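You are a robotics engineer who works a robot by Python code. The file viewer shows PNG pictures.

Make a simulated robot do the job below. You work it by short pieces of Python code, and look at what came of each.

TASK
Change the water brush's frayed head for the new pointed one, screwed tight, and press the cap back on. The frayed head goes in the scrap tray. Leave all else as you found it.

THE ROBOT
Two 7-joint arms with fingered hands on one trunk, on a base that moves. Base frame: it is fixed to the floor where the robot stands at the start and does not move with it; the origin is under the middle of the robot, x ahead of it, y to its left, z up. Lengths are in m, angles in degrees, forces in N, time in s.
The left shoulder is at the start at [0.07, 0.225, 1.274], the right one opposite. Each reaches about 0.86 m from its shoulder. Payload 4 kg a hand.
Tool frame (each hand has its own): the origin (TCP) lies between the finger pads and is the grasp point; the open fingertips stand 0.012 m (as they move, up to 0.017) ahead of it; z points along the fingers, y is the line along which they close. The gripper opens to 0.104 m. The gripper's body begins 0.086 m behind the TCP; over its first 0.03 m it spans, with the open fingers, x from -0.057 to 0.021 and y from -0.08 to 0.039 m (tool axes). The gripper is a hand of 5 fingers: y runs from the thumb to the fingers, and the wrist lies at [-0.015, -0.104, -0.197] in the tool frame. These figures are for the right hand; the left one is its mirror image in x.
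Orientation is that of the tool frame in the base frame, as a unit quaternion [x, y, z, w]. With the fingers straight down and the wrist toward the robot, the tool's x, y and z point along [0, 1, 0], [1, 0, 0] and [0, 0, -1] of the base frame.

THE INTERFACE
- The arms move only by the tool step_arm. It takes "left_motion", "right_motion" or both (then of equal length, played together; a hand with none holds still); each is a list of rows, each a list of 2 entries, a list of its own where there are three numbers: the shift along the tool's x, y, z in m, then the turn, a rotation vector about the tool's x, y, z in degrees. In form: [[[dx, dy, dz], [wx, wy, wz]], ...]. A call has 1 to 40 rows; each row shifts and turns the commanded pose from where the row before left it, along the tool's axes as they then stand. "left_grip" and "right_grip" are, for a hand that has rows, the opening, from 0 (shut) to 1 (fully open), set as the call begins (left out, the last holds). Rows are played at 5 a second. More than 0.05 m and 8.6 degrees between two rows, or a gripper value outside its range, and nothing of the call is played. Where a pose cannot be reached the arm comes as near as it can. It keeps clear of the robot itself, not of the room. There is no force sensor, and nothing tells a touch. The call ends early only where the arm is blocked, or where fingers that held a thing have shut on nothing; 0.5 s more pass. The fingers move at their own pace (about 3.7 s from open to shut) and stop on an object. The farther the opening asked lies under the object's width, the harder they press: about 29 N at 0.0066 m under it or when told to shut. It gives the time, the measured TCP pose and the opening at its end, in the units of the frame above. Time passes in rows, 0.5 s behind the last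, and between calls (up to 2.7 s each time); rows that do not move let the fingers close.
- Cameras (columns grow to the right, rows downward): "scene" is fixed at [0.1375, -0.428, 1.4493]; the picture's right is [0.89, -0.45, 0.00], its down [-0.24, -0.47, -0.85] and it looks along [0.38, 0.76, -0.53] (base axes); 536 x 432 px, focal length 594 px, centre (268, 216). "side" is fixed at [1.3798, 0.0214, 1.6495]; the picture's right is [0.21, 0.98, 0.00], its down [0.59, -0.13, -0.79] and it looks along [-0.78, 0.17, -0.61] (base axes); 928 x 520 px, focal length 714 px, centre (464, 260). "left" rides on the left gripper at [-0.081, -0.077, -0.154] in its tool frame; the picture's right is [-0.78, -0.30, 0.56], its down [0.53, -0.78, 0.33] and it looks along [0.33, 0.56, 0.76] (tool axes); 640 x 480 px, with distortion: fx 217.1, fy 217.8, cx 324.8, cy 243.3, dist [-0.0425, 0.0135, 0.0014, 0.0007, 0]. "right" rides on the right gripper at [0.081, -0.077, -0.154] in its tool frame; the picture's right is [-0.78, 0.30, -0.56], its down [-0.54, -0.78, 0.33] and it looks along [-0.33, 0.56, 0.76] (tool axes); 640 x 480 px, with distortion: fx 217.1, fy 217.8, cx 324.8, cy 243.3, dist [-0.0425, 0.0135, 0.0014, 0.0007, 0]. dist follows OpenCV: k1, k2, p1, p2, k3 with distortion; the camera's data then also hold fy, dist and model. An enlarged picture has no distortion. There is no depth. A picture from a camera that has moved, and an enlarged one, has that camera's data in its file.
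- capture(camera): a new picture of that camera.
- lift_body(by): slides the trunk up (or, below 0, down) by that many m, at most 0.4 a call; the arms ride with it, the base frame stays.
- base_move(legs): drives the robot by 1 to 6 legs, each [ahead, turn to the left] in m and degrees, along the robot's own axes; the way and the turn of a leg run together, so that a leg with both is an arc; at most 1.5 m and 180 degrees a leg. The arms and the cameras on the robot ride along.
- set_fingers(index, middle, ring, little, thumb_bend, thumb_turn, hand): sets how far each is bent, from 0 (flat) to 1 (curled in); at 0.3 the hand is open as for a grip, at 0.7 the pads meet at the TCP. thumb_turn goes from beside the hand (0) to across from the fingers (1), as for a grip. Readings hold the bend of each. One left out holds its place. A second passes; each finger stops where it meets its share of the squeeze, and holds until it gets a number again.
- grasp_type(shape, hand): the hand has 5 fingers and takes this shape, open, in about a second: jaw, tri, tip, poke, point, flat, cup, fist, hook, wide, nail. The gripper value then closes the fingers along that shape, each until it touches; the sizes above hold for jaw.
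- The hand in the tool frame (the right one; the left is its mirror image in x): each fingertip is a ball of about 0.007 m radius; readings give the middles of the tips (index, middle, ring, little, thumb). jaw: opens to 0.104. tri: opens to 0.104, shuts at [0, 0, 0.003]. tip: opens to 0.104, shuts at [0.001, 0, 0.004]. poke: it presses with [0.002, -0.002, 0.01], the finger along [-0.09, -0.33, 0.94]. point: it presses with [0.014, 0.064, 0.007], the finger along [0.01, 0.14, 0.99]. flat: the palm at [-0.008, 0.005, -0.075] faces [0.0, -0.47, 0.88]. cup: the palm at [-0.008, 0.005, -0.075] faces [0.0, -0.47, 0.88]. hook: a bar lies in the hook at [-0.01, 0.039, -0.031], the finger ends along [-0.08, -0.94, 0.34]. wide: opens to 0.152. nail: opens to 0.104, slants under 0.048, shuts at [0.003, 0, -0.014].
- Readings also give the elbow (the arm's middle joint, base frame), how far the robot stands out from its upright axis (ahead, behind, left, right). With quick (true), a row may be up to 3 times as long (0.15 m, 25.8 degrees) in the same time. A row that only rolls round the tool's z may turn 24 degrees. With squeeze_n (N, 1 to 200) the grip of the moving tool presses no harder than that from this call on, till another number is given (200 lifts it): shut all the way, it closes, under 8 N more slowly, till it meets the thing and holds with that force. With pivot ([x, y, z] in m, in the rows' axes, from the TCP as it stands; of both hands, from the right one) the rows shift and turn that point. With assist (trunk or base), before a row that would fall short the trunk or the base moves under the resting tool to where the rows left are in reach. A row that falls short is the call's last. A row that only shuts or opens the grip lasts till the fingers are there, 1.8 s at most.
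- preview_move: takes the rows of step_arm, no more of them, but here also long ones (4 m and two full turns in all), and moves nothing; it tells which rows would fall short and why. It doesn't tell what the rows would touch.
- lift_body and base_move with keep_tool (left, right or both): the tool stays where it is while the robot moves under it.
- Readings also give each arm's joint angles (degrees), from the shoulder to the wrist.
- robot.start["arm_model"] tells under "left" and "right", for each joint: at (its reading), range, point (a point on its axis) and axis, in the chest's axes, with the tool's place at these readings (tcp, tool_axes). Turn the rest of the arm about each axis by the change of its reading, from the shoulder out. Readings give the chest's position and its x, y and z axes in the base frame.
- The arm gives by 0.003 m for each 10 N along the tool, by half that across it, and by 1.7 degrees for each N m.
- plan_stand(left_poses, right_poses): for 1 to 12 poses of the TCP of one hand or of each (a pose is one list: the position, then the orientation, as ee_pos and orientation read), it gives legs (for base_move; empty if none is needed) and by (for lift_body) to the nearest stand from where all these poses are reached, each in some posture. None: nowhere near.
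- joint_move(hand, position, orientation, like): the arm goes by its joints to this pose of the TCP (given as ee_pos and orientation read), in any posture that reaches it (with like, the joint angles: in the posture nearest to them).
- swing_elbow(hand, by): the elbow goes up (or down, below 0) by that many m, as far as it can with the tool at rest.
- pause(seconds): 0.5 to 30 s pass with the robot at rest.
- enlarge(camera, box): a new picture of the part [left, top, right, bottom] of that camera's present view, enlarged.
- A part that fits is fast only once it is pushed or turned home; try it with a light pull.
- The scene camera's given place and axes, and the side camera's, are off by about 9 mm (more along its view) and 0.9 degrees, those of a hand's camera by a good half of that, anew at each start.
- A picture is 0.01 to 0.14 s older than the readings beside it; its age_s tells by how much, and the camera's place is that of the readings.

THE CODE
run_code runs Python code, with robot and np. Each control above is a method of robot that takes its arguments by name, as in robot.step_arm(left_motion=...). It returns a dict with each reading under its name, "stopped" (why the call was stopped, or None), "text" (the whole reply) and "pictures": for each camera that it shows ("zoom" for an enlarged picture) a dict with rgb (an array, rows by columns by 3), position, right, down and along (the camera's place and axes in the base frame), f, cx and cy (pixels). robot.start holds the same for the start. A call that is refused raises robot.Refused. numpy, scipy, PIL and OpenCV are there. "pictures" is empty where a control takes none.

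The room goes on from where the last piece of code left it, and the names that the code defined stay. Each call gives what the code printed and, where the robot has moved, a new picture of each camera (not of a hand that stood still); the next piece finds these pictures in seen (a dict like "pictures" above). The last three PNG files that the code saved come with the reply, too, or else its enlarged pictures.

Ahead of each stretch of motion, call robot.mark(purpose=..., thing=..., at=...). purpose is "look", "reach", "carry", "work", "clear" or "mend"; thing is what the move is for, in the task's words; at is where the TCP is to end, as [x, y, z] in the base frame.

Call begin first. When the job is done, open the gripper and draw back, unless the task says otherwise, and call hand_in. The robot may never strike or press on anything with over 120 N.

Request:
begin()

```text
The code runs in /workdir/runs/start0.
t: 0.0
left_ee_pos: [0.4607, 0.4155, 1.1455]
left_orientation: [0.707, 0.707, 0.001, 0.0]
left_opening: 0.1034
left_shape: jaw
left_bend: [0.3, 0.3, 0.3, 0.3, 0.3, 0.97]
left_fingertips: [[-0.0058, 0.0587, 0.0031], [0.0106, 0.059, 0.0039], [0.0282, 0.0599, 0.0001], [0.0435, 0.0565, -0.0187], [0.0001, -0.0587, 0.0016]]
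left_joint angles: [15.3, 70.2, 11.7, 119.2, 68.6, -89.5, 23.5]
left_elbow: [0.1156, 0.5382, 1.1728]
right_ee_pos: [0.5867, -0.1438, 1.1477]
right_orientation: [0.707, 0.707, 0.0, 0.0]
right_opening: 0.1037
right_shape: jaw
right_bend: [0.3, 0.3, 0.3, 0.3, 0.3, 0.97]
right_fingertips: [[0.0063, 0.0578, 0.0031], [-0.0107, 0.0594, 0.0049], [-0.0282, 0.0588, 0.0007], [-0.0439, 0.0567, -0.0185], [-0.0004, -0.0598, 0.0021]]
right_joint angles: [69.7, 32.1, -49.8, 104.5, -134.5, 100.7, -129.4]
right_elbow: [0.3433, -0.3912, 1.1863]
trunk travel left (down, up): [-0.769, 0.171]
robot x, y, heading: [-0.0029, 0.0019, 0.0]
stands out: [0.663, 0.27, 0.612, 0.465]
chest position: [-0.0004, 0.0006, 1.274]
chest axes: [[1.0, 0.0, -0.0002], [0.0, 1.0, -0.0001], [0.0002, 0.0001, 1.0]]
at 0 s; pictures: scene, right, left, side
```

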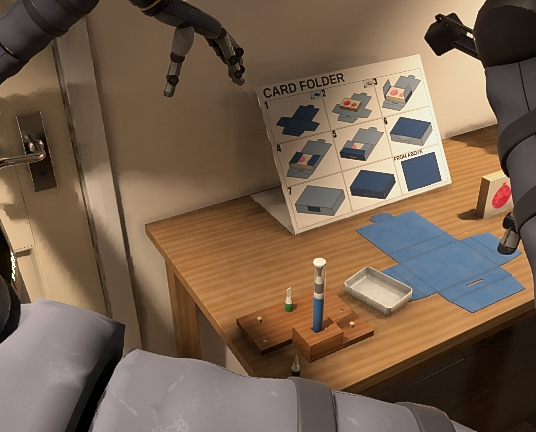

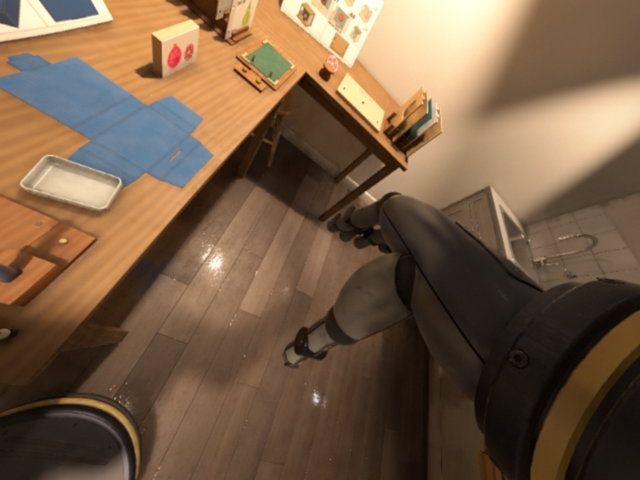

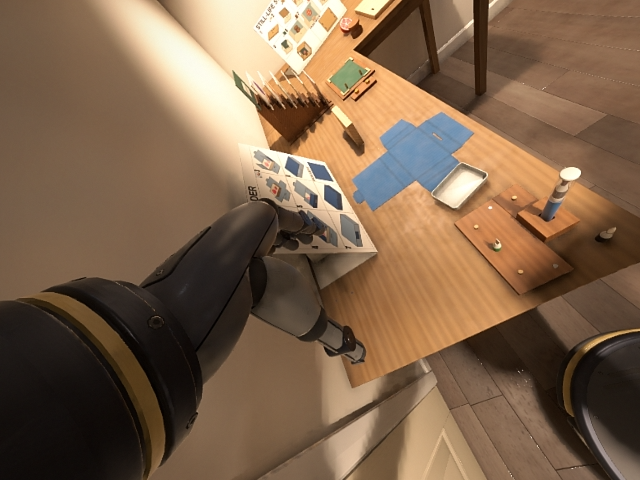

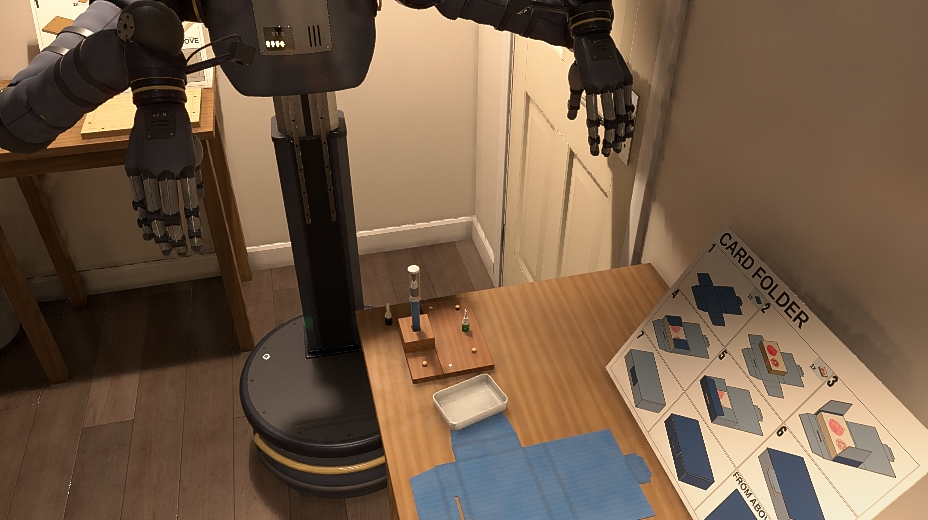

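```python
import json
from PIL import Image
print({k:(v if k not in('pictures','text') else None) for k,v in robot.start.items()})
for k,p in robot.start['pictures'].items():
    print(k,{a:b for a,b in p.items() if a!='rgb'})
z1=robot.enlarge(camera='side',box=[365,250,525,410])
z2=robot.enlarge(camera='scene',box=[225,245,385,390])
z3=robot.enlarge(camera='left',box=[440,150,640,300])
```

```text
{'stopped': None, 'text': None, 't': 0.0, 'left_ee_pos': [0.4607, 0.4155, 1.1455], 'left_orientation': [0.707, 0.707, 0.001, 0.0], 'left_opening': 0.1034, 'left_shape': 'jaw', 'left_bend': [0.3, 0.3, 0.3, 0.3, 0.3, 0.97], 'left_fingertips': [[-0.0058, 0.0587, 0.0031], [0.0106, 0.059, 0.0039], [0.0282, 0.0599, 0.0001], [0.0435, 0.0565, -0.0187], [0.0001, -0.0587, 0.0016]], 'left_joint angles': [15.3, 70.2, 11.7, 119.2, 68.6, -89.5, 23.5], 'left_elbow': [0.1156, 0.5382, 1.1728], 'right_ee_pos': [0.5867, -0.1438, 1.1477], 'right_orientation': [0.707, 0.707, 0.0, 0.0], 'right_opening': 0.1037, 'right_shape': 'jaw', 'right_bend': [0.3, 0.3, 0.3, 0.3, 0.3, 0.97], 'right_fingertips': [[0.0063, 0.0578, 0.0031], [-0.0107, 0.0594, 0.0049], [-0.0282, 0.0588, 0.0007], [-0.0439, 0.0567, -0.0185], [-0.0004, -0.0598, 0.0021]], 'right_joint angles': [69.7, 32.1, -49.8, 104.5, -134.5, 100.7, -129.4], 'right_elbow': [0.3433, -0.3912, 1.1863], 'trunk travel left (down, up)': [-0.769, 0.171], 'robot x, y, heading': [-0.0029, 0.0019, 0.0], 'stands out': [0.663, 0.27, 0.612, 0.465], 'chest position': [-0.0004, 0.0006, 1.274], 'chest axes': [[1.0, 0.0, -0.0002], [0.0, 1.0, -0.0001], [0.0002, 0.0001, 1.0]], 'pictures': None, 'arm_model': {'left': {'at': [15.3, 70.21, 11.65, 119.21, 68.58, -89.52, 23.55], 'range': [[-66.0, 170.0], [-23.0, 147.0], [-147.0, 147.0], [2.0, 144.0], [-164.0, 164.0], [-115.0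, 115.0], [-172.0, 172.0]], 'point': [[0.0698, 0.1549, 0.0001], [0.0698, 0.2249, 0.0001], [0.0786, 0.318, -0.0322], [0.1172, 0.5367, -0.0988], [0.2006, 0.5142, -0.0461], [0.356, 0.43, 0.0688], [0.3891, 0.43, 0.0249]], 'axis': [[0.0, -1.0, -0.0001], [0.9645, 0.0, 0.2641], [-0.0894, -0.941, 0.3264], [0.4381, -0.3315, -0.8356], [-0.7371, 0.3996, -0.545], [-0.319, -0.9167, -0.2407], [-0.602, -0.0002, 0.7985]], 'slides': [False, False, False, False, False, False, False], 'tcp': [0.4604, 0.415, -0.1284], 'tool_axes': [[-0.0001, 1.0, 0.0002], [1.0, 0.0001, 0.0002], [0.0002, 0.0002, -1.0]]}, 'right': {'at': [69.67, 32.12, -49.83, 104.53, -134.45, 100.65, -129.36], 'range': [[-66.0, 170.0], [-23.0, 147.0], [-147.0, 147.0], [2.0, 144.0], [-164.0, 164.0], [-115.0, 115.0], [-172.0, 172.0]], 'point': [[0.0698, -0.1551, 0.0001], [0.0698, -0.2251, 0.0001], [0.1484, -0.2778, -0.0291], [0.344, -0.3876, -0.0878], [0.4007, -0.3193, -0.0393], [0.4822, -0.1591, 0.071], [0.5152, -0.1591, 0.027]], 'axis': [[0.0, -1.0, -0.0001], [-0.3473, 0.0001, -0.9377], [0.7942, -0.5316, -0.2942], [-0.0562, -0.5465, 0.8356], [0.3863, 0.7598, 0.5229], [-0.6178, 0.6341, -0.465], [0.6017, 0.0005, -0.7987]], 'slides': [False, False, False, False, False, False, False], 'tcp': [0.5866, -0.144, -0.1263], 'tool_axes': [[-0.0004, 1.0, 0.0003], [1.0, 0.0004, -0.0002], [-0.0002, 0.0003, -1.0]]}}}
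scene {'position': array([ 0.1375, -0.428 ,  1.4493]), 'right': array([ 0.8925, -0.4511,  0.    ]), 'down': array([-0.2387, -0.4722, -0.8486]), 'along': array([ 0.3828,  0.7573, -0.5291]), 'f': 593.5, 'cx': 268.0, 'cy': 216.0, 'age_s': 0.072}
right {'position': array([ 0.5097, -0.0628,  1.302 ]), 'right': array([ 0.296 , -0.7773,  0.5551]), 'down': array([-0.7767, -0.5342, -0.3338]), 'along': array([ 0.5559, -0.3323, -0.7618]), 'f': 217.1, 'cx': 324.8, 'cy': 243.3, 'fy': 217.8, 'dist': array([-0.0425,  0.0135,  0.0014,  0.0007,  0.    ]), 'model': 'radial', 'age_s': 0.034}
left {'position': array([0.3838, 0.3355, 1.2987]), 'right': array([-0.294 , -0.7772, -0.5563]), 'down': array([-0.7779,  0.5327, -0.3333]), 'along': array([ 0.5554,  0.3347, -0.7612]), 'f': 217.1, 'cx': 324.8, 'cy': 243.3, 'fy': 217.8, 'dist': array([-0.0425,  0.0135,  0.0014,  0.0007,  0.    ]), 'model': 'radial', 'age_s': 0.026}
side {'position': array([1.3798, 0.0214, 1.6495]), 'right': array([0.21  , 0.9777, 0.    ]), 'down': array([ 0.595 , -0.1278, -0.7935]), 'along': array([-0.7758,  0.1666, -0.6085]), 'f': 714.3, 'cx': 464.0, 'cy': 260.0, 'age_s': 0.073}
at 0 s; pictures: 002_zoom.png, 003_zoom.png, 004_zoom.png
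```

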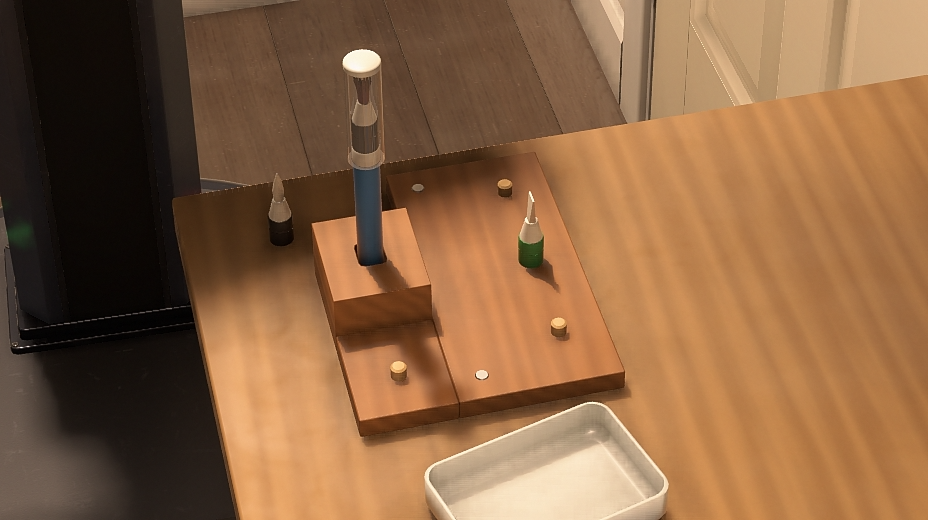

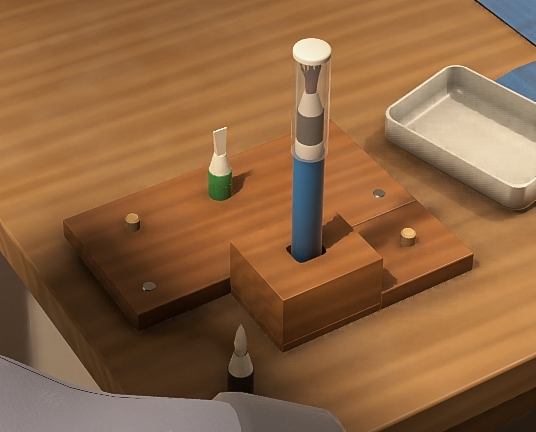

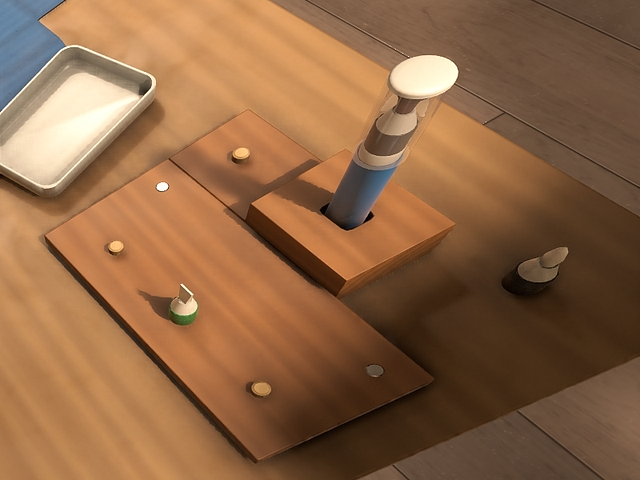

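```python
Z={}
Z['side1']=robot.enlarge(camera='side',box=[375,258,455,348])['pictures']['zoom']
Z['scene1']=robot.enlarge(camera='scene',box=[275,250,365,340])['pictures']['zoom']
Z['left1']=robot.enlarge(camera='left',box=[525,160,630,250])['pictures']['zoom']
for k,p in Z.items():
    print(k,{a:b for a,b in p.items() if a!='rgb'},p['rgb'].shape)
for z in (z1,z2,z3):
    p=z['pictures']['zoom'];print({a:b for a,b in p.items() if a!='rgb'},p['rgb'].shape)
```

```text
side1 {'position': array([1.3798, 0.0214, 1.6495]), 'right': array([0.21  , 0.9777, 0.    ]), 'down': array([ 0.595 , -0.1278, -0.7935]), 'along': array([-0.7758,  0.1666, -0.6085]), 'f': 4127.3, 'cx': 747.1, 'cy': 11.6, 'age_s': 0.073} (520, 928, 3)
scene1 {'position': array([ 0.1375, -0.428 ,  1.4493]), 'right': array([ 0.8925, -0.4511,  0.    ]), 'down': array([-0.2387, -0.4722, -0.8486]), 'along': array([ 0.3828,  0.7573, -0.5291]), 'f': 2848.6, 'cx': 18.4, 'cy': -163.2, 'age_s': 0.072} (432, 536, 3)
left1 {'position': array([0.3838, 0.3355, 1.2987]), 'right': array([-0.294 , -0.7772, -0.5563]), 'down': array([-0.7779,  0.5327, -0.3333]), 'along': array([ 0.5554,  0.3347, -0.7612]), 'f': 1121.8, 'cx': -1021.1, 'cy': 446.0, 'age_s': 0.026} (480, 640, 3)
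{'position': array([1.3798, 0.0214, 1.6495]), 'right': array([0.21  , 0.9777, 0.    ]), 'down': array([ 0.595 , -0.1278, -0.7935]), 'along': array([-0.7758,  0.1666, -0.6085]), 'f': 2321.6, 'cx': 525.8, 'cy': 32.5, 'age_s': 0.073} (520, 928, 3)
{'position': array([ 0.1375, -0.428 ,  1.4493]), 'right': array([ 0.8925, -0.4511,  0.    ]), 'down': array([-0.2387, -0.4722, -0.8486]), 'along': array([ 0.3828,  0.7573, -0.5291]), 'f': 1768.1, 'cx': 157.8, 'cy': -86.4, 'age_s': 0.072} (432, 536, 3)
{'position': array([0.3838, 0.3355, 1.2987]), 'right': array([-0.294 , -0.7772, -0.5563]), 'down': array([-0.7779,  0.5327, -0.3333]), 'along': array([ 0.5554,  0.3347, -0.7612]), 'f': 671.8, 'cx': -360.3, 'cy': 299.6, 'age_s': 0.026} (480, 640, 3)
at 0 s; pictures: 005_zoom.png, 006_zoom.png, 007_zoom.png
```

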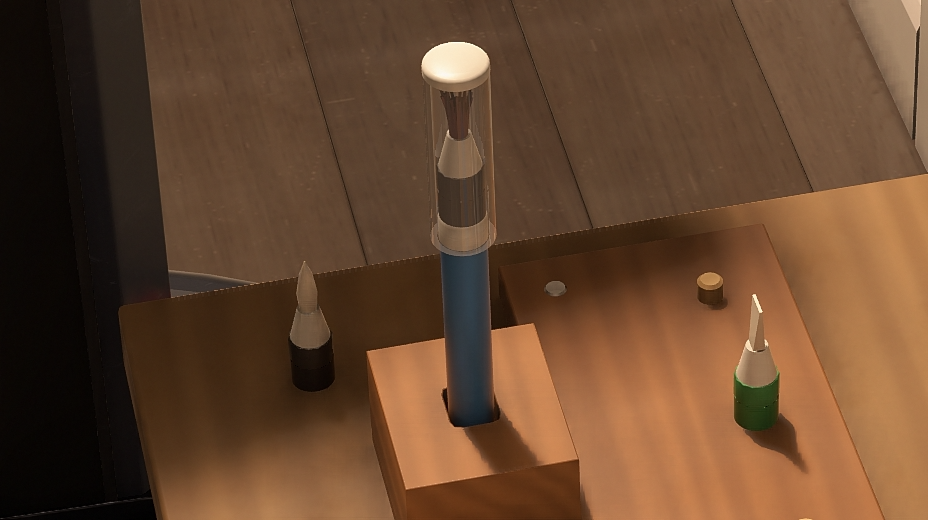

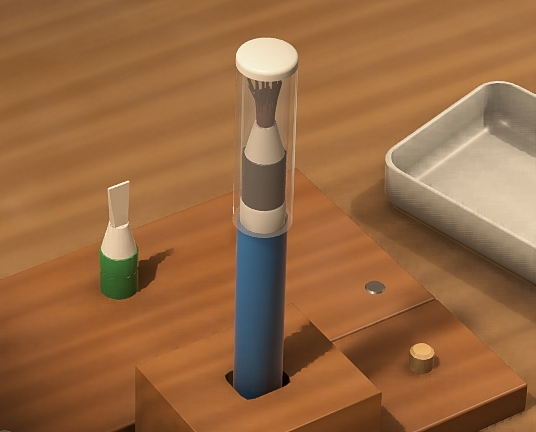

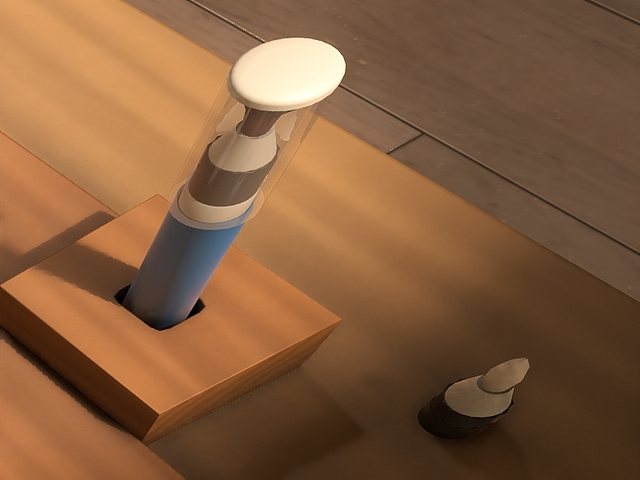

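```python
from scipy.spatial.transform import Rotation as R
from scipy.optimize import least_squares
import cv2
def cam(p): return {a:(np.array(b) if a in('position','right','down','along','dist') else b) for a,b in p.items() if a!='rgb'}
def ray(c,u,v):
    if 'dist' in c and c.get('dist') is not None:
        K=np.array([[c['f'],0,c['cx']],[0,c['fy'],c['cy']],[0,0,1]])
        x,y=cv2.undistortPoints(np.array([[[u,v]]],float),K,np.array(c['dist'],float))[0,0]
    else:
        x=(u-c['cx'])/c['f'];y=(v-c['cy'])/c.get('fy',c['f'])
    d=c['right']*x+c['down']*y+c['along']
    return np.array(c['position']),d/np.linalg.norm(d)
def proj(c,P):
    d=np.array(P)-c['position']; x=d@c['right']/(d@c['along']); y=d@c['down']/(d@c['along'])
    if 'dist' in c and c.get('dist') is not None:
        k1,k2,p1,p2,k3=c['dist']; r2=x*x+y*y; q=1+k1*r2+k2*r2*r2+k3*r2**3
        x,y=x*q+2*p1*x*y+p2*(r2+2*x*x), y*q+p1*(r2+2*y*y)+2*p2*x*y
    return np.array([c['cx']+c['f']*x,c['cy']+c.get('fy',c['f'])*y])
def tri(obs):
    A=np.zeros((3,3));b=np.zeros(3);rs=[]
    for c,uv in obs:
        o,d=ray(c,*uv);M=np.eye(3)-np.outer(d,d);A+=M;b+=M@o;rs.append((M,o))
    P=np.linalg.solve(A,b)
    return P,[round(float(np.linalg.norm(M@(P-o))),4) for M,o in rs]
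cs,cc,cl=[cam(z['pictures']['zoom']) for z in (z1,z2,z3)]
L={'captop':[(362,61),(312,48),(424,75)],
'btip':[(277,173),(240.5,324),(567,248)],
'blk--':[(312,224),(283,300),(455,225)],
'blk-+':[(406,209),(230,242),(339,283)],
'blk++':[(431,284),None,(251,203)],
'blk+-':[(334,301),(383,260),(346,149)],
'peg1':[(505,184),(132,218),(261,388)],
'peg3':[(559,322),None,(116,246)],
'peg4':[(399,366),(408,233),(241,153)],
'scr1':[(417.5,187.5),(149,287),(375,370)],
'scr2':[(482,375),(379,193),(162,187)],
'gtip':[(531,194),(220,129),(186,289)],
'brd-+':[(535,152),(63,221),(256,461)],
'brd++':[(625,371),None,(45,236)],
'brd+-':[(360,421),(473,253),(248,109)],
}
for k,v in L.items():
    obs=[(c,uv) for c,uv in zip((cs,cc,cl),v) if uv]
    P,r=tri(obs);print(k,P.round(4),r)
a=robot.enlarge(camera='right',box=[0,140,160,360])
b=robot.enlarge(camera='side',box=[545,70,665,170])
c=robot.enlarge(camera='side',box=[110,165,230,265])
```

```text
captop [0.5052 0.1342 0.9579] [0.0056, 0.0026, 0.0048]
btip [0.4458 0.0936 0.8426] [0.0061, 0.0016, 0.0053]
blk-- [0.4775 0.1073 0.8321] [0.0062, 0.0016, 0.0053]
blk-+ [0.4757 0.1579 0.8307] [0.0068, 0.0009, 0.0066]
blk++ [0.5353 0.1586 0.8321] [0.0051, 0.0051]
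blk+- [0.5368 0.1096 0.8322] [0.0056, 0.0012, 0.005]
peg1 [0.4478 0.2151 0.8136] [0.0053, 0.0008, 0.0055]
peg3 [0.5577 0.22   0.8149] [0.0048, 0.0048]
peg4 [0.5709 0.1361 0.8148] [0.0054, 0.0011, 0.0048]
scr1 [0.4347 0.1693 0.8081] [0.0057, 0.0003, 0.0057]
scr2 [0.5792 0.1763 0.8084] [0.0052, 0.0009, 0.0048]
gtip [0.5021 0.2178 0.8529] [0.0053, 0.0012, 0.0057]
brd-+ [0.4172 0.2386 0.8059] [0.0056, 0.0011, 0.0061]
brd++ [0.5907 0.2461 0.8076] [0.0044, 0.0044]
brd+- [0.5967 0.1127 0.8083] [0.0059, 0.0018, 0.0047]
at 0 s; pictures: 008_zoom.png, 009_zoom.png, 010_zoom.png
```

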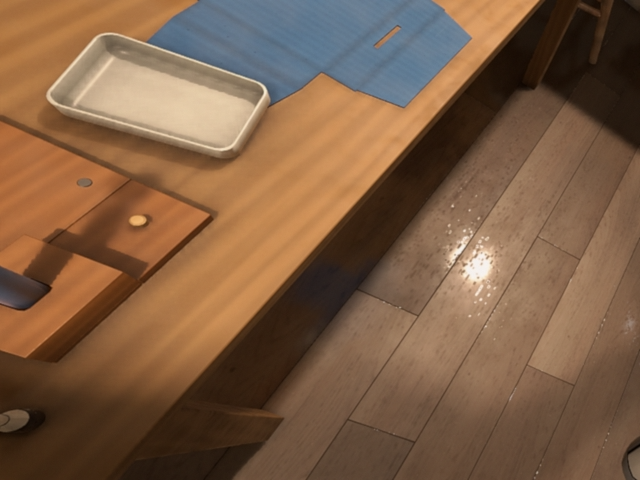

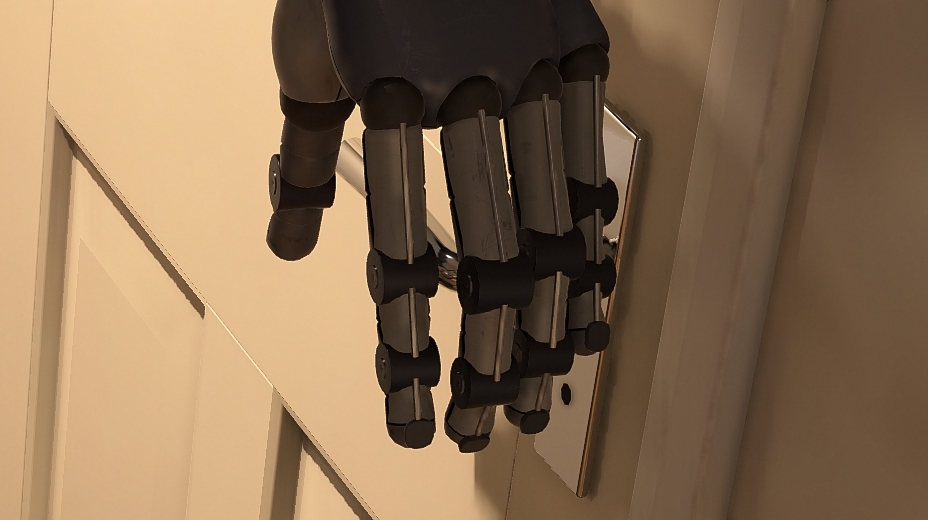

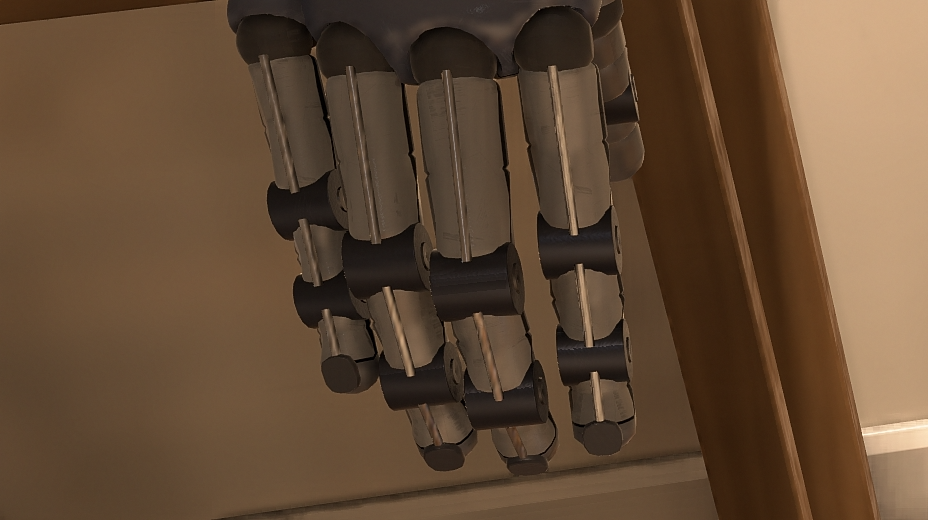

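```python
Z['right0']=a['pictures']['zoom'];Z['sideL']=b['pictures']['zoom'];Z['sideR']=c['pictures']['zoom']
S0=robot.start
def tips(s,h):
    Rm=R.from_quat(s[h+'_orientation']).as_matrix()
    return np.array(s[h+'_ee_pos'])+np.array(s[h+'_fingertips'])@Rm.T
for h,k in(('left','sideL'),('right','sideR')):
    print(h,[proj(cam(Z[k]),P).round(0) for P in tips(S0,h)])
Z['sceneL']=robot.enlarge(camera='scene',box=[150,25,260,110])['pictures']['zoom']
Z['sceneR']=robot.enlarge(camera='scene',box=[446,190,536,270])['pictures']['zoom']
Z['leftL']=robot.enlarge(camera='left',box=[230,190,430,380])['pictures']['zoom']
for h,k in(('left','sceneL'),('right','sceneR'),('left','leftL')):
    print(h,k,Z[k]['f'],[proj(cam(Z[k]),P).round(0) for P in tips(S0,h)])
```

```text
left [array([441., 420.]), array([496., 417.]), array([558., 400.]), array([614., 328.]), array([322., 230.])]
right [array([641., 422.]), array([565., 441.]), array([481., 435.]), array([387., 369.]), array([646., 153.])]
left sceneL 2891.7 [array([461., 245.]), array([441., 233.]), array([422., 207.]), array([392., 140.]), array([112., 291.])]
right sceneR 3204.7 [array([879., 142.]), array([967., 195.]), array([1064.,  225.]), array([1182.,  177.]), array([430., 328.])]
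left leftL 541.0 [array([281., 100.]), array([252., 122.]), array([214., 139.]), array([157., 151.]), array([372., 414.])]
at 0 s; pictures: 011_zoom.png, 012_zoom.png, 013_zoom.png
```

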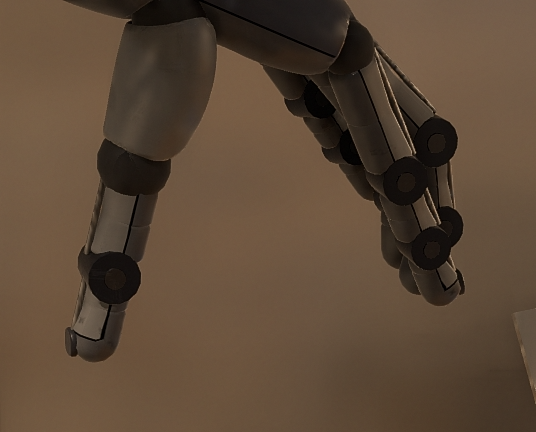

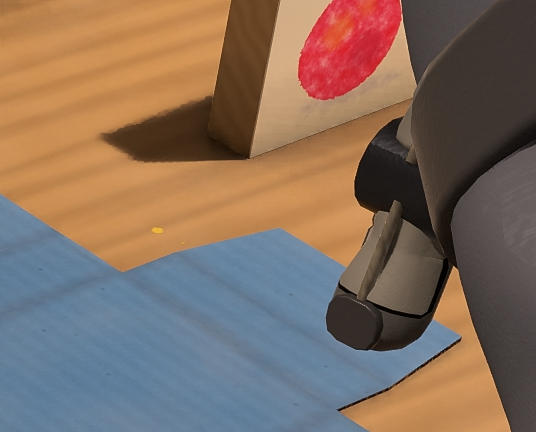

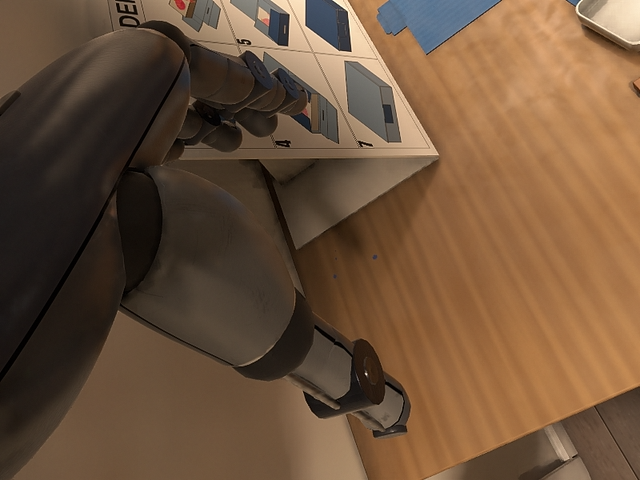

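```python
Z['rightR']=robot.enlarge(camera='right',box=[230,190,430,380])['pictures']['zoom']
Z['side2']=robot.enlarge(camera='side',box=[390,365,670,520])['pictures']['zoom']
Z['scene2']=robot.enlarge(camera='scene',box=[336,180,536,340])['pictures']['zoom']
print([proj(cam(Z['rightR']),P).round(0) for P in tips(S0,'right')])
```

```text
[array([333., 104.]), array([362., 125.]), array([399., 145.]), array([458., 154.]), array([243., 420.])]
at 0 s; pictures: 014_zoom.png, 015_zoom.png, 016_zoom.png
```

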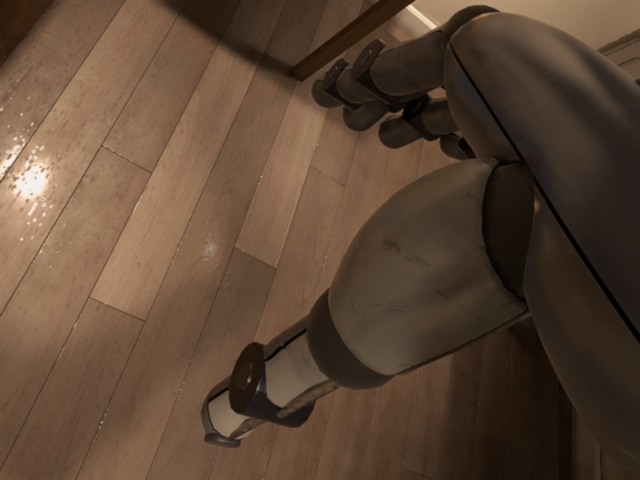

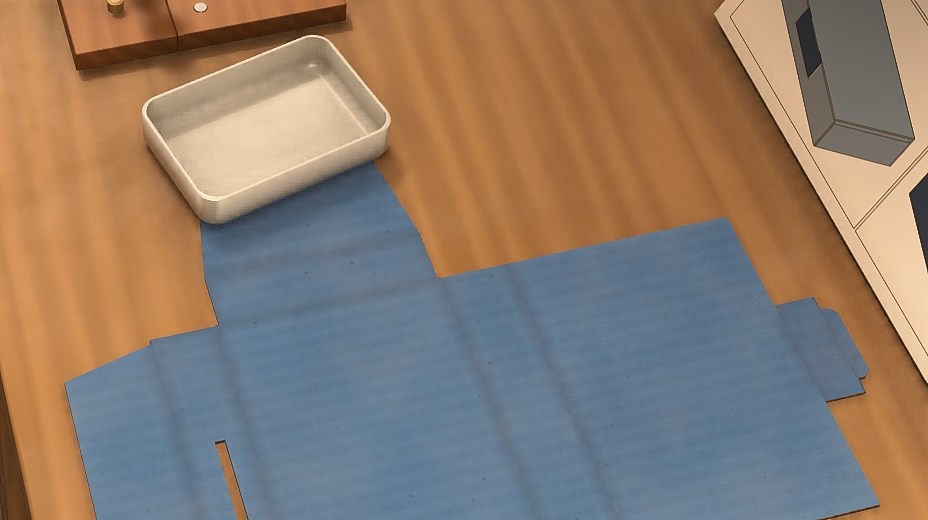

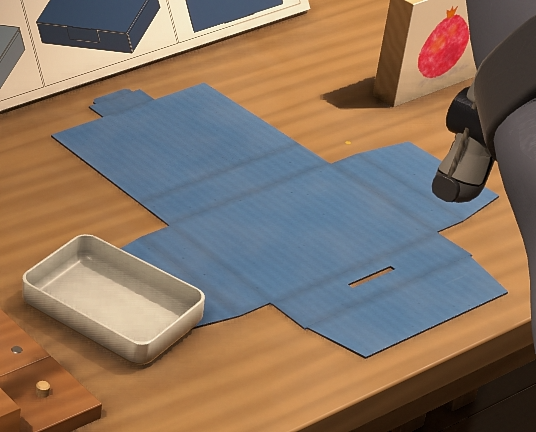

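```python
Z['right2']=robot.enlarge(camera='right',box=[0,40,230,220])['pictures']['zoom']
Z['left2']=robot.enlarge(camera='left',box=[340,100,500,220])['pictures']['zoom']
```

```text
at 0 s; pictures: 017_zoom.png, 018_zoom.png
```

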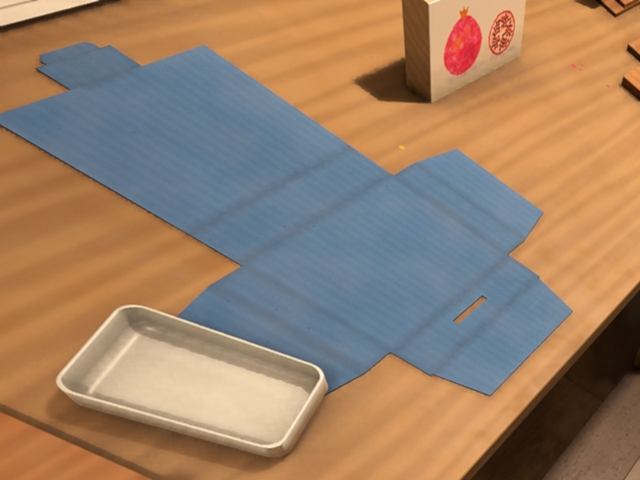

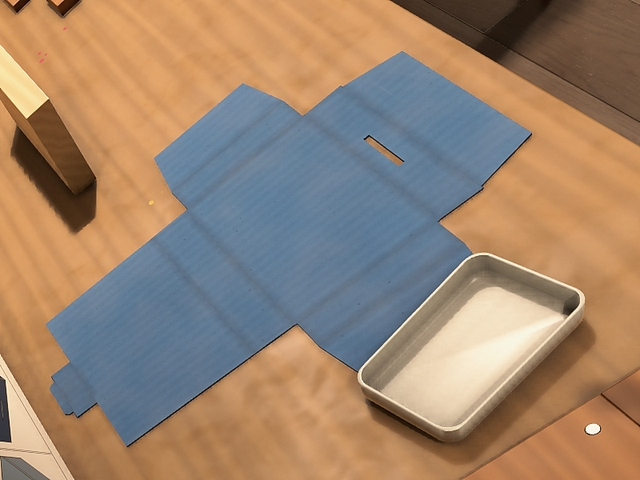

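```python
Z['side0'],Z['scene0'],Z['left0']=[z['pictures']['zoom'] for z in (z1,z2,z3)]
OBS=[] # (camname, camdict, landmark name or xyz, uv, sigma px)
def add(cn,key,name,uv,s=1.2): OBS.append((cn,cam(Z[key]),name,np.array(uv,float),s))
for k,v in L.items():
    for cn,uv in zip(('side','scene','left'),v):
        if uv: add(cn,cn+'0',k,uv,3 if k in('captop','gtip','btip') else 1.2)
M={'A':[(727,217),(52,135),None,(127,445)],'B':[(879,505),(205,83),(205,45),(47,324)],'C':[(65,383),(366,356),(490,394),(532,133)],
'D':[None,(507,292),(572,311),(403,51)],'E':[(438,278),(169,225),(241,264),(297,323)],'F':[(218,325),(271,303),(390,352),(439,221)],'G':[None,(348,143),(401.5,147),(151,203)]}
for k,v in M.items():
    for cn,uv in zip(('side','scene','right','left'),v):
        if uv: add(cn,cn+'2',k,uv)
for k,uv in {'scr2':(85,182),'peg4':(138,219),'brd+-':(212,215),'blk+-':(139,281),'blk++':(25,235),'blk--':(26,358)}.items(): add('right','right0',k,uv)
TL,TR=tips(S0,'left'),tips(S0,'right')
for i,uv in {0:(411,423),1:(467,425),4:(291,237)}.items(): add('side','sideL',TL[i],uv,5)
for i,uv in {0:(604,422),1:(525,440),2:(444,435),3:(348,365)}.items(): add('side','sideR',TR[i],uv,6)
add('scene','sceneL',TL[4],(95,340),4);add('scene','sceneL',TL[0],(440,285),4)
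add('scene','sceneR',TR[4],(390,308),7)
add('left','leftL',TL[0],(290,101),4);add('left','leftL',TL[1],(260,120),4);add('left','leftL',TL[2],(225,136),4);add('left','leftL',TL[4],(384,410),6)
add('right','rightR',TR[0],(329,93),4);add('right','rightR',TR[1],(360,114),4);add('right','rightR',TR[2],(395,132),4);add('right','rightR',TR[4],(228,418),6)
CN=['side','scene','left','right']
def corr(c,x):
    B=np.stack([c['right'],c['down'],c['along']],1)
    U,_,Vt=np.linalg.svd(B);B=U@Vt
    B2=B@R.from_rotvec(x[3:]).as_matrix()
    d=dict(c);d['position']=c['position']+B@x[:3];d['right'],d['down'],d['along']=B2.T
    return d
def BA(verbose=True):
    global CX,LM
    names=sorted({o[2] for o in OBS if isinstance(o[2],str)})
    names=[n for n in names if sum(1 for o in OBS if isinstance(o[2],str) and o[2]==n)>1]
    P0=np.array([tri([(o[1],o[3]) for o in OBS if isinstance(o[2],str) and o[2]==n])[0] for n in names])
    O=[o for o in OBS if not isinstance(o[2],str) or o[2] in names]
    def res(x):
        r=[]
        for i,cn in enumerate(CN):
            k=1 if i<2 else .55
            r+=list(x[6*i:6*i+3]/(np.array([.005,.005,.009])*k))+list(x[6*i+3:6*i+6]/(np.radians(.55)*k))
        P=x[24:].reshape(-1,3)
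        for cn,c,n,uv,s in O:
            i=CN.index(cn)
            r+=list((proj(corr(c,x[6*i:6*i+6]),P[names.index(n)] if isinstance(n,str) else n)-uv)/s)
        return np.array(r)
    s=least_squares(res,np.r_[np.zeros(24),P0.ravel()],x_scale=.01,loss='soft_l1',f_scale=2)
    CX={cn:s.x[6*i:6*i+6] for i,cn in enumerate(CN)};LM=dict(zip(names,s.x[24:].reshape(-1,3)))
    r=res(s.x)[24:].reshape(-1,2)
    if verbose:
        for cn in CN: print(cn,(CX[cn][:3]*1000).round(1),np.degrees(CX[cn][3:]).round(2))
        sd=np.sqrt(np.diag(np.linalg.inv(s.jac.T@s.jac)))[24:].reshape(-1,3)
        for n,e in zip(names,sd): print(n,LM[n].round(4),(e*1000).round(1))
        print('rms',np.sqrt((r**2).mean()))
        for o,e in zip(O,r):
            if np.abs(e).max()>2: print('  big',o[0],o[2],e.round(1))
BA()
def C(cn,p): return corr(cam(p),CX[cn])
```

```text
side [-2.2  2.6  2.4] [ 0.2   0.59 -0.06]
scene [ 6.9  6.6 -8.1] [ 0.95 -0.24  1.24]
left [-3.1  0.6 -6.7] [ 0.14 -0.17 -0.16]
right [1.1 3.4 5.5] [-0.27  0.25 -0.45]
A [0.7491 0.3875 0.8025] [1.3 1.  1.4]
B [0.8987 0.3928 0.8019] [1.4 1.2 1.7]
C [0.7724 0.0832 0.8022] [1.3 0.8 1.3]
D [0.8975 0.0879 0.8016] [1.7 1.1 1.8]
E [0.7535 0.2515 0.8024] [1.3 0.9 1.3]
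F [0.757  0.1519 0.8019] [1.3 0.8 1.3]
G [0.9379 0.2744 0.799 ] [1.9 1.3 2.1]
blk++ [0.5366 0.1638 0.8369] [1.2 0.8 1.2]
blk+- [0.5384 0.1134 0.8356] [1.2 0.8 1.1]
blk-+ [0.4775 0.1633 0.8352] [1.2 0.9 1.1]
blk-- [0.4787 0.1123 0.8365] [1.1 0.8 1.1]
brd++ [0.5926 0.2509 0.8118] [1.3 0.9 1.3]
brd+- [0.5983 0.1167 0.8121] [1.2 0.8 1.1]
brd-+ [0.419  0.2445 0.8118] [1.2 0.9 1.2]
btip [0.4469 0.0985 0.8469] [1.4 1.1 1.6]
captop [0.5076 0.1376 0.962 ] [1.2 1.  1.3]
gtip [0.5044 0.2227 0.8578] [1.5 1.2 1.7]
peg1 [0.4496 0.2206 0.8191] [1.2 0.9 1.2]
peg3 [0.5593 0.2249 0.8192] [1.3 0.9 1.3]
peg4 [0.5727 0.1406 0.8191] [1.2 0.8 1.1]
scr1 [0.4362 0.1749 0.8131] [1.2 0.9 1.2]
scr2 [0.5813 0.1809 0.8129] [1.2 0.8 1.1]
rms 1.002514196826798
  big side blk-+ [2.5 0.7]
  big right blk+- [-10.6  -6. ]
at 0 s; pictures: none, as the robot has not moved
```

```python
from PIL import ImageDraw
def overlay(p,c,xy,rings,fn,scale=2,crop=None):
    im=Image.fromarray(p['rgb']); im=im.resize((im.width*scale,im.height*scale),Image.LANCZOS); d=ImageDraw.Draw(im)
    for z,r in rings:
        pts=[tuple((proj(c,[xy[0]+r*np.cos(t),xy[1]+r*np.sin(t),z])+0.0)*scale) for t in np.linspace(0,2*np.pi,40)]
        d.line(pts,fill=(0,255,0),width=1); d.text((max(q[0] for q in pts)+12,np.mean([q[1] for q in pts])),f'{z:.4f}',fill=(255,255,0))
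    if crop: im=im.crop([v*scale for v in crop])
    im.save(fn)
def onz(c,uv,z):
    o,d=ray(c,*uv); return o+d*(z-o[2])/d[2]
def ring_front(c,xy,uv,r):
    # height at which the ray meets the cylinder's near side
    o,d=ray(c,*uv); q=o[:2]-np.array(xy); e=d[:2]
    A=e@e;B=2*q@e;Cc=q@q-r*r;D=max(B*B-4*A*Cc,0); t=(-B-np.sqrt(D))/(2*A); return (o+t*d)
s1,c1,l1=C('side',Z['side1']),C('scene',Z['scene1']),C('left',Z['left1'])
def wid(c,P,px): return px*((np.array(P)-c['position'])@c['along'])/c['f']
print('cap top disc',tri([(s1,(456,65)),(c1,(267,59)),(l1,(287,74))]), wid(s1,[.507,.138,.96],68))
print('cap bottom ring',tri([(s1,(463.5,235)),(c1,(261,219)),(l1,(216,201))]), wid(s1,[.507,.138,.9],66))
print('barrel',wid(s1,[.507,.138,.87],47),'collar',wid(s1,[.507,.138,.92],47))
print('hole',tri([(s1,(471,406)),(c1,(258,378)),(l1,(161,300))]))
print('black tip',tri([(s1,(304.5,261)),(l1,(527,359))]))
print('black collar top',tri([(s1,(310.5,336)),(l1,(479,396))]),wid(s1,[.447,.098,.81],42))
print('black bottom',tri([(s1,(313,377)),(l1,(453,416))]))
print('green bottom',tri([(s1,(756,416)),(c1,(119,287))]),wid(s1,[.5,.22,.82],44))
xy=(0.5076,0.1378)
for n,uv,r in [('capbot',(464,255),.0097),('white bot',(464,251),.007),('collar bot',(462,227),.007),('collar top',(461,178),.007),('cone top',(459,139),.0033),('disc bot',(457,91),.01)]:
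    print(n,ring_front(s1,xy,uv,r).round(4))
for n,uv,r in [('capbot',(261,238),.0097),('white bot',(261,233),.007),('collar bot',(263,211),.007),('collar top',(264,165),.007),('cone top',(265,127),.0033),('disc bot',(267,81),.01)]:
    print(n,ring_front(c1,xy,uv,r).round(4))
for n,uv,r in [('bot',(313,391),.007),('collar top',(311,349),.007),('cone top',(308,315),.0033),('tip',(304.5,261),0)]:
    print(n,ring_front(s1,(.447,.0985),uv,r).round(4))
s2=C('side',Z['side2']);c2=C('scene',Z['scene2']);l2=C('left',Z['left2']);r2=C('right',Z['right2'])
for uv in [[(147,103),(148,345),(582,297)],[(317,37),(24,277),(452,432)],[(389,122),(83,236),(360,377)],[(211,198),(203,296),(482,255)]]:
    print('tray',tri(list(zip((s2,c2,l2),uv))))
for k,box in (('side1',(400,20,540,290)),('side1',(260,240,370,410))):
    im=Image.fromarray(Z[k]['rgb']).crop(box); im=im.resize((im.width*4,im.height*4),Image.LANCZOS); im=im.point(lambda v:255*(v/255)**0.7); im.save(f'crop{box[0]}.png')
```

```text
cap top disc (array([0.50756428, 0.13767079, 0.96042025]), [0.0004, 0.0, 0.0004]) 0.018336347123892174
cap bottom ring (array([0.50751968, 0.1377948 , 0.90057494]), [0.0004, 0.0003, 0.0004]) 0.018378172278619893
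barrel 0.013294403635148616 collar 0.012949541442606348
hole (array([0.50794863, 0.13757211, 0.83667466]), [0.0005, 0.0004, 0.0006])
black tip (array([0.44710799, 0.0984102 , 0.84686114]), [0.0001, 0.0001])
black collar top (array([0.44768937, 0.09817707, 0.81791697]), [0.0004, 0.0004]) 0.012651435721637209
black bottom (array([0.44780688, 0.09812078, 0.80136779]), [0.0003, 0.0003])
green bottom (array([0.50471958, 0.22279864, 0.81262906]), [0.0001, 0.0001]) 0.012981443821345277
capbot [0.5172 0.1365 0.9012]
white bot [0.5145 0.1369 0.9003]
collar bot [0.5145 0.1367 0.909 ]
collar top [0.5146 0.137  0.9265]
cone top [0.5109 0.1374 0.9372]
disc bot [0.5175 0.1366 0.9592]
capbot [0.5022 0.1297 0.9012]
white bot [0.5036 0.132  0.9009]
collar bot [0.504  0.1318 0.9094]
collar top [0.5039 0.1319 0.9267]
cone top [0.5058 0.135  0.938 ]
disc bot [0.5024 0.1293 0.9596]
bot [0.4539 0.0975 0.8011]
collar top [0.454  0.0979 0.818 ]
cone top [0.4503 0.0981 0.8283]
tip [0.447  0.0985 0.8467]
tray (array([0.64613919, 0.14081632, 0.82145497]), [0.0023, 0.0026, 0.0007])
tray (array([0.61844544, 0.23041433, 0.81999775]), [0.0008, 0.0011, 0.0011])
tray (array([0.67841828, 0.24836662, 0.82151314]), [0.0004, 0.0007, 0.0007])
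tray (array([0.70464435, 0.15870024, 0.82213166]), [0.0012, 0.0006, 0.0014])
at 0 s; pictures: crop400.png, crop260.png
```

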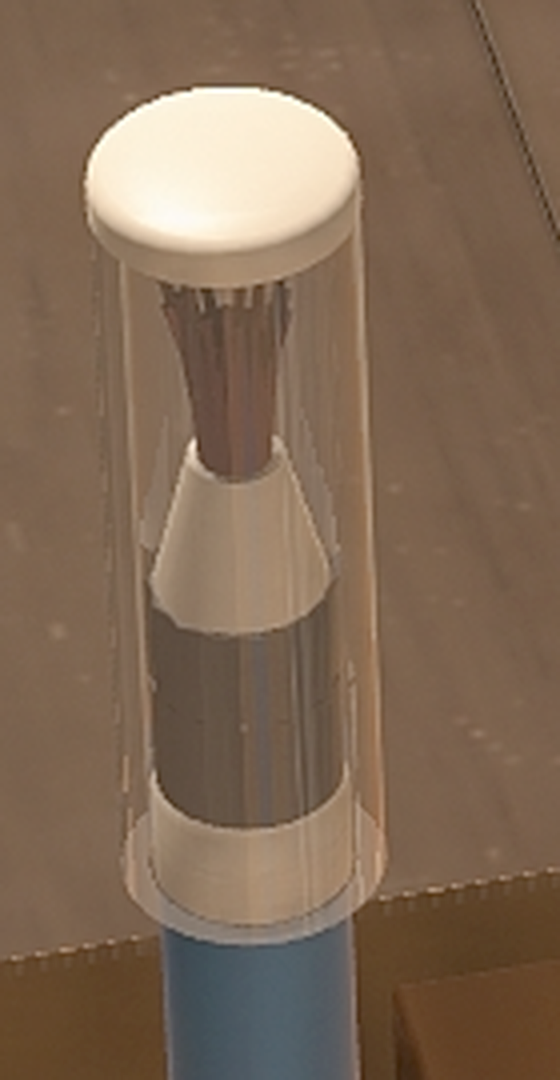

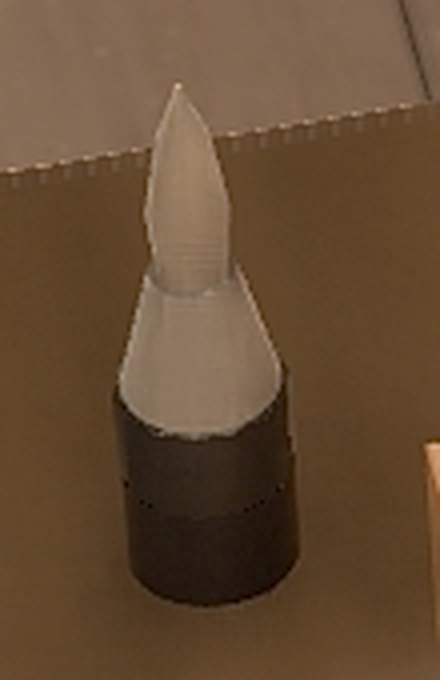

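```python
AM=S0['arm_model']
def fk(h,q,chest=(0,0,1.274)):
    m=AM[h];Rm=np.eye(3);t=np.zeros(3);pts=[]
    for i in range(7):
        p=np.array(m['point'][i]);a=np.array(m['axis'][i]);a=a/np.linalg.norm(a)
        pts.append(Rm@p+t)
        Ri=R.from_rotvec(a*np.radians(q[i]-m['at'][i])).as_matrix()
        t=t+Rm@(p-Ri@p);Rm=Rm@Ri
    return Rm@np.array(m['tcp'])+t+chest,Rm@np.array(m['tool_axes']).T,np.array(pts)+chest
def ik(h,P,Rm,q0,chest=(0,0,1.274),w=1e-5):
    rg=np.array(AM[h]['range'])
    def f(q):
        p,r,_=fk(h,q,chest)
        return np.r_[(p-P),0.2*R.from_matrix(r@Rm.T).as_rotvec(),w*(q-q0)]
    s=least_squares(f,np.clip(q0,rg[:,0]+3.1,rg[:,1]-3.1),bounds=(rg[:,0]+3,rg[:,1]-3))
    return s.x,np.linalg.norm(s.fun[:6])
def Rdown(psi):
    y=np.array([np.cos(np.radians(psi)),np.sin(np.radians(psi)),0]);z=np.array([0,0,-1.]);return np.stack([np.cross(y,z),y,z],1)
def Rside(a,pitch=0):
    a=np.radians(a);p=np.radians(pitch);y=np.array([np.cos(a),np.sin(a),0]);z=np.array([-np.sin(a)*np.cos(p),np.cos(a)*np.cos(p),-np.sin(p)]);return np.stack([np.cross(y,z),y,z],1)
B=np.array([0.5076,0.1377])
for ch in (1.274,1.2):
  for sg in(1,-1):
    q=np.array(AM['left']['at'])
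    for psi in range(0,sg*260,sg*20):
        q,e=ik('left',np.r_[B,.92],Rdown(psi),q,(0,0,ch))
        print(ch,psi,q.round(0),round(e,4),fk('left',q,(0,0,ch))[2][3].round(2))
        if e>.003:break
  for a_ in(0,15,30,45,60):
    q,e=ik('right',np.r_[B,.88],Rside(a_),np.array(AM['right']['at']),(0,0,ch));print('R',ch,a_,q.round(0),round(e,4),fk('right',q,(0,0,ch))[2][3].round(2))
```

```text
1.274 0 [ 22.  25. -36. 116.  11. -88.  42.] 0.0 [0.2  0.36 1.  ]
1.274 20 [  22.   18.  -37.  113.   -3. -100.   56.] 0.0 [0.21 0.32 0.99]
1.274 40 [  24.   11.  -37.  108.  -14. -110.   68.] 0.0 [0.22 0.28 0.98]
1.274 60 [  19.   -8.  -24.  101.  -39. -112.   66.] 0.0 [0.19 0.17 0.97]
1.274 80 [  20.  -20.  -13.   93.  -56. -112.   75.] 0.0039 [0.2  0.11 0.99]
1.274 0 [ 22.  25. -36. 116.  11. -88.  42.] 0.0 [0.2  0.36 1.  ]
1.274 -20 [ 23.  32. -35. 114.  27. -78.  24.] 0.0 [0.2  0.39 1.02]
1.274 -40 [ 26.  35. -35. 110.  44. -71.   2.] 0.0 [0.21 0.41 1.03]
1.274 -60 [ 30.  36. -35. 103.  61. -71. -22.] 0.0 [0.22 0.41 1.05]
1.274 -80 [ 35.  34. -36.  95.  73. -78. -46.] 0.0 [0.24 0.4  1.05]
1.274 -100 [ 41.  31. -39.  86.  81. -88. -66.] 0.0 [0.27 0.38 1.06]
1.274 -120 [ 47.  27. -43.  77.  84. -98. -84.] 0.0 [0.3  0.36 1.08]
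1.274 -140 [  52.   22.  -48.   69.   85. -107. -102.] 0.0 [0.32 0.34 1.09]
1.274 -160 [  59.   20.  -59.   63.   88. -112. -119.] 0.0 [0.35 0.32 1.12]
1.274 -180 [  67.   18.  -77.   60.   94. -112. -136.] 0.0 [0.37 0.31 1.16]
1.274 -200 [  73.   16.  -89.   62.   94. -112. -151.] 0.0 [0.38 0.3  1.18]
1.274 -220 [  76.   15.  -96.   67.   90. -112. -166.] 0.0 [0.38 0.29 1.2 ]
1.274 -240 [  85.   15. -110.   80.   90. -104. -169.] 0.0233 [0.39 0.29 1.24]
R 1.274 0 [  29.   14.  -73.   68. -138.  -22.  -97.] 0.0 [ 0.23 -0.29  0.99]
R 1.274 15 [  16.    4.  -35.   74.  -90.   33. -169.] 0.0427 [ 0.18 -0.24  0.96]
R 1.274 30 [  22.    2.  -32.   67.  -90.   50. -169.] 0.058 [ 0.21 -0.22  0.98]
R 1.274 45 [  29.   -0.  -30.   59.  -90.   64. -169.] 0.0772 [ 0.24 -0.21  0.99]
R 1.274 60 [  34.   -3.  -30.   52.  -90.   75. -169.] 0.1004 [ 0.27 -0.2   1.01]
1.2 0 [  32.   26.  -36.  121.   18. -100.   43.] 0.0 [0.24 0.36 0.95]
1.2 20 [  33.   20.  -38.  119.    5. -112.   57.] 0.0 [0.25 0.33 0.94]
1.2 40 [  21.  -10.  -20.  113.  -37. -112.   40.] 0.0 [0.2  0.16 0.91]
1.2 60 [  22.  -20.  -15.  106.  -54. -112.   50.] 0.0036 [0.2  0.11 0.92]
1.2 0 [  32.   26.  -36.  121.   18. -100.   43.] 0.0 [0.24 0.36 0.95]
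1.2 -20 [ 31.  32. -33. 120.  33. -89.  26.] 0.0 [0.23 0.39 0.96]
1.2 -40 [ 33.  35. -31. 115.  49. -83.   5.] 0.0 [0.23 0.4  0.98]
1.2 -60 [ 35.  35. -30. 108.  63. -82. -18.] 0.0 [0.24 0.41 0.98]
1.2 -80 [ 40.  33. -31. 100.  75. -88. -39.] 0.0 [0.26 0.4  0.99]
1.2 -100 [ 45.  30. -34.  91.  83. -96. -59.] 0.0 [0.29 0.38 1.01]
1.2 -120 [  50.   26.  -38.   82.   87. -106.  -76.] 0.0 [0.31 0.36 1.02]
1.2 -140 [  58.   24.  -47.   74.   91. -112.  -94.] 0.0 [0.34 0.35 1.05]
1.2 -160 [  69.   24.  -67.   69.  101. -112. -112.] 0.0 [0.36 0.34 1.1 ]
1.2 -180 [  79.   21.  -85.   66.  107. -112. -131.] 0.0 [0.38 0.33 1.14]
1.2 -200 [  85.   18.  -98.   68.  108. -112. -148.] 0.0 [0.39 0.31 1.17]
1.2 -220 [  89.   16. -104.   72.  104. -112. -163.] 0.0 [0.39 0.3  1.19]
1.2 -240 [  89.   17. -104.   84.   94. -112. -169.] 0.02 [0.39 0.3  1.19]
R 1.2 0 [  26.   17.  -63.   85. -128.   -7. -110.] 0.0 [ 0.22 -0.31  0.92]
R 1.2 15 [  49.   20.  -90.   75. -141.  -23.  -75.] 0.0 [ 0.31 -0.32  0.99]
R 1.2 30 [  23.   -1.  -26.   71.  -90.   57. -169.] 0.0297 [ 0.22 -0.21  0.9 ]
R 1.2 45 [  30.   -3.  -24.   62.  -90.   71. -169.] 0.0479 [ 0.25 -0.2   0.93]
R 1.2 60 [  37.   -5.  -24.   53.  -90.   82. -169.] 0.0706 [ 0.28 -0.19  0.95]
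at 0 s; pictures: none, as the robot has not moved
```

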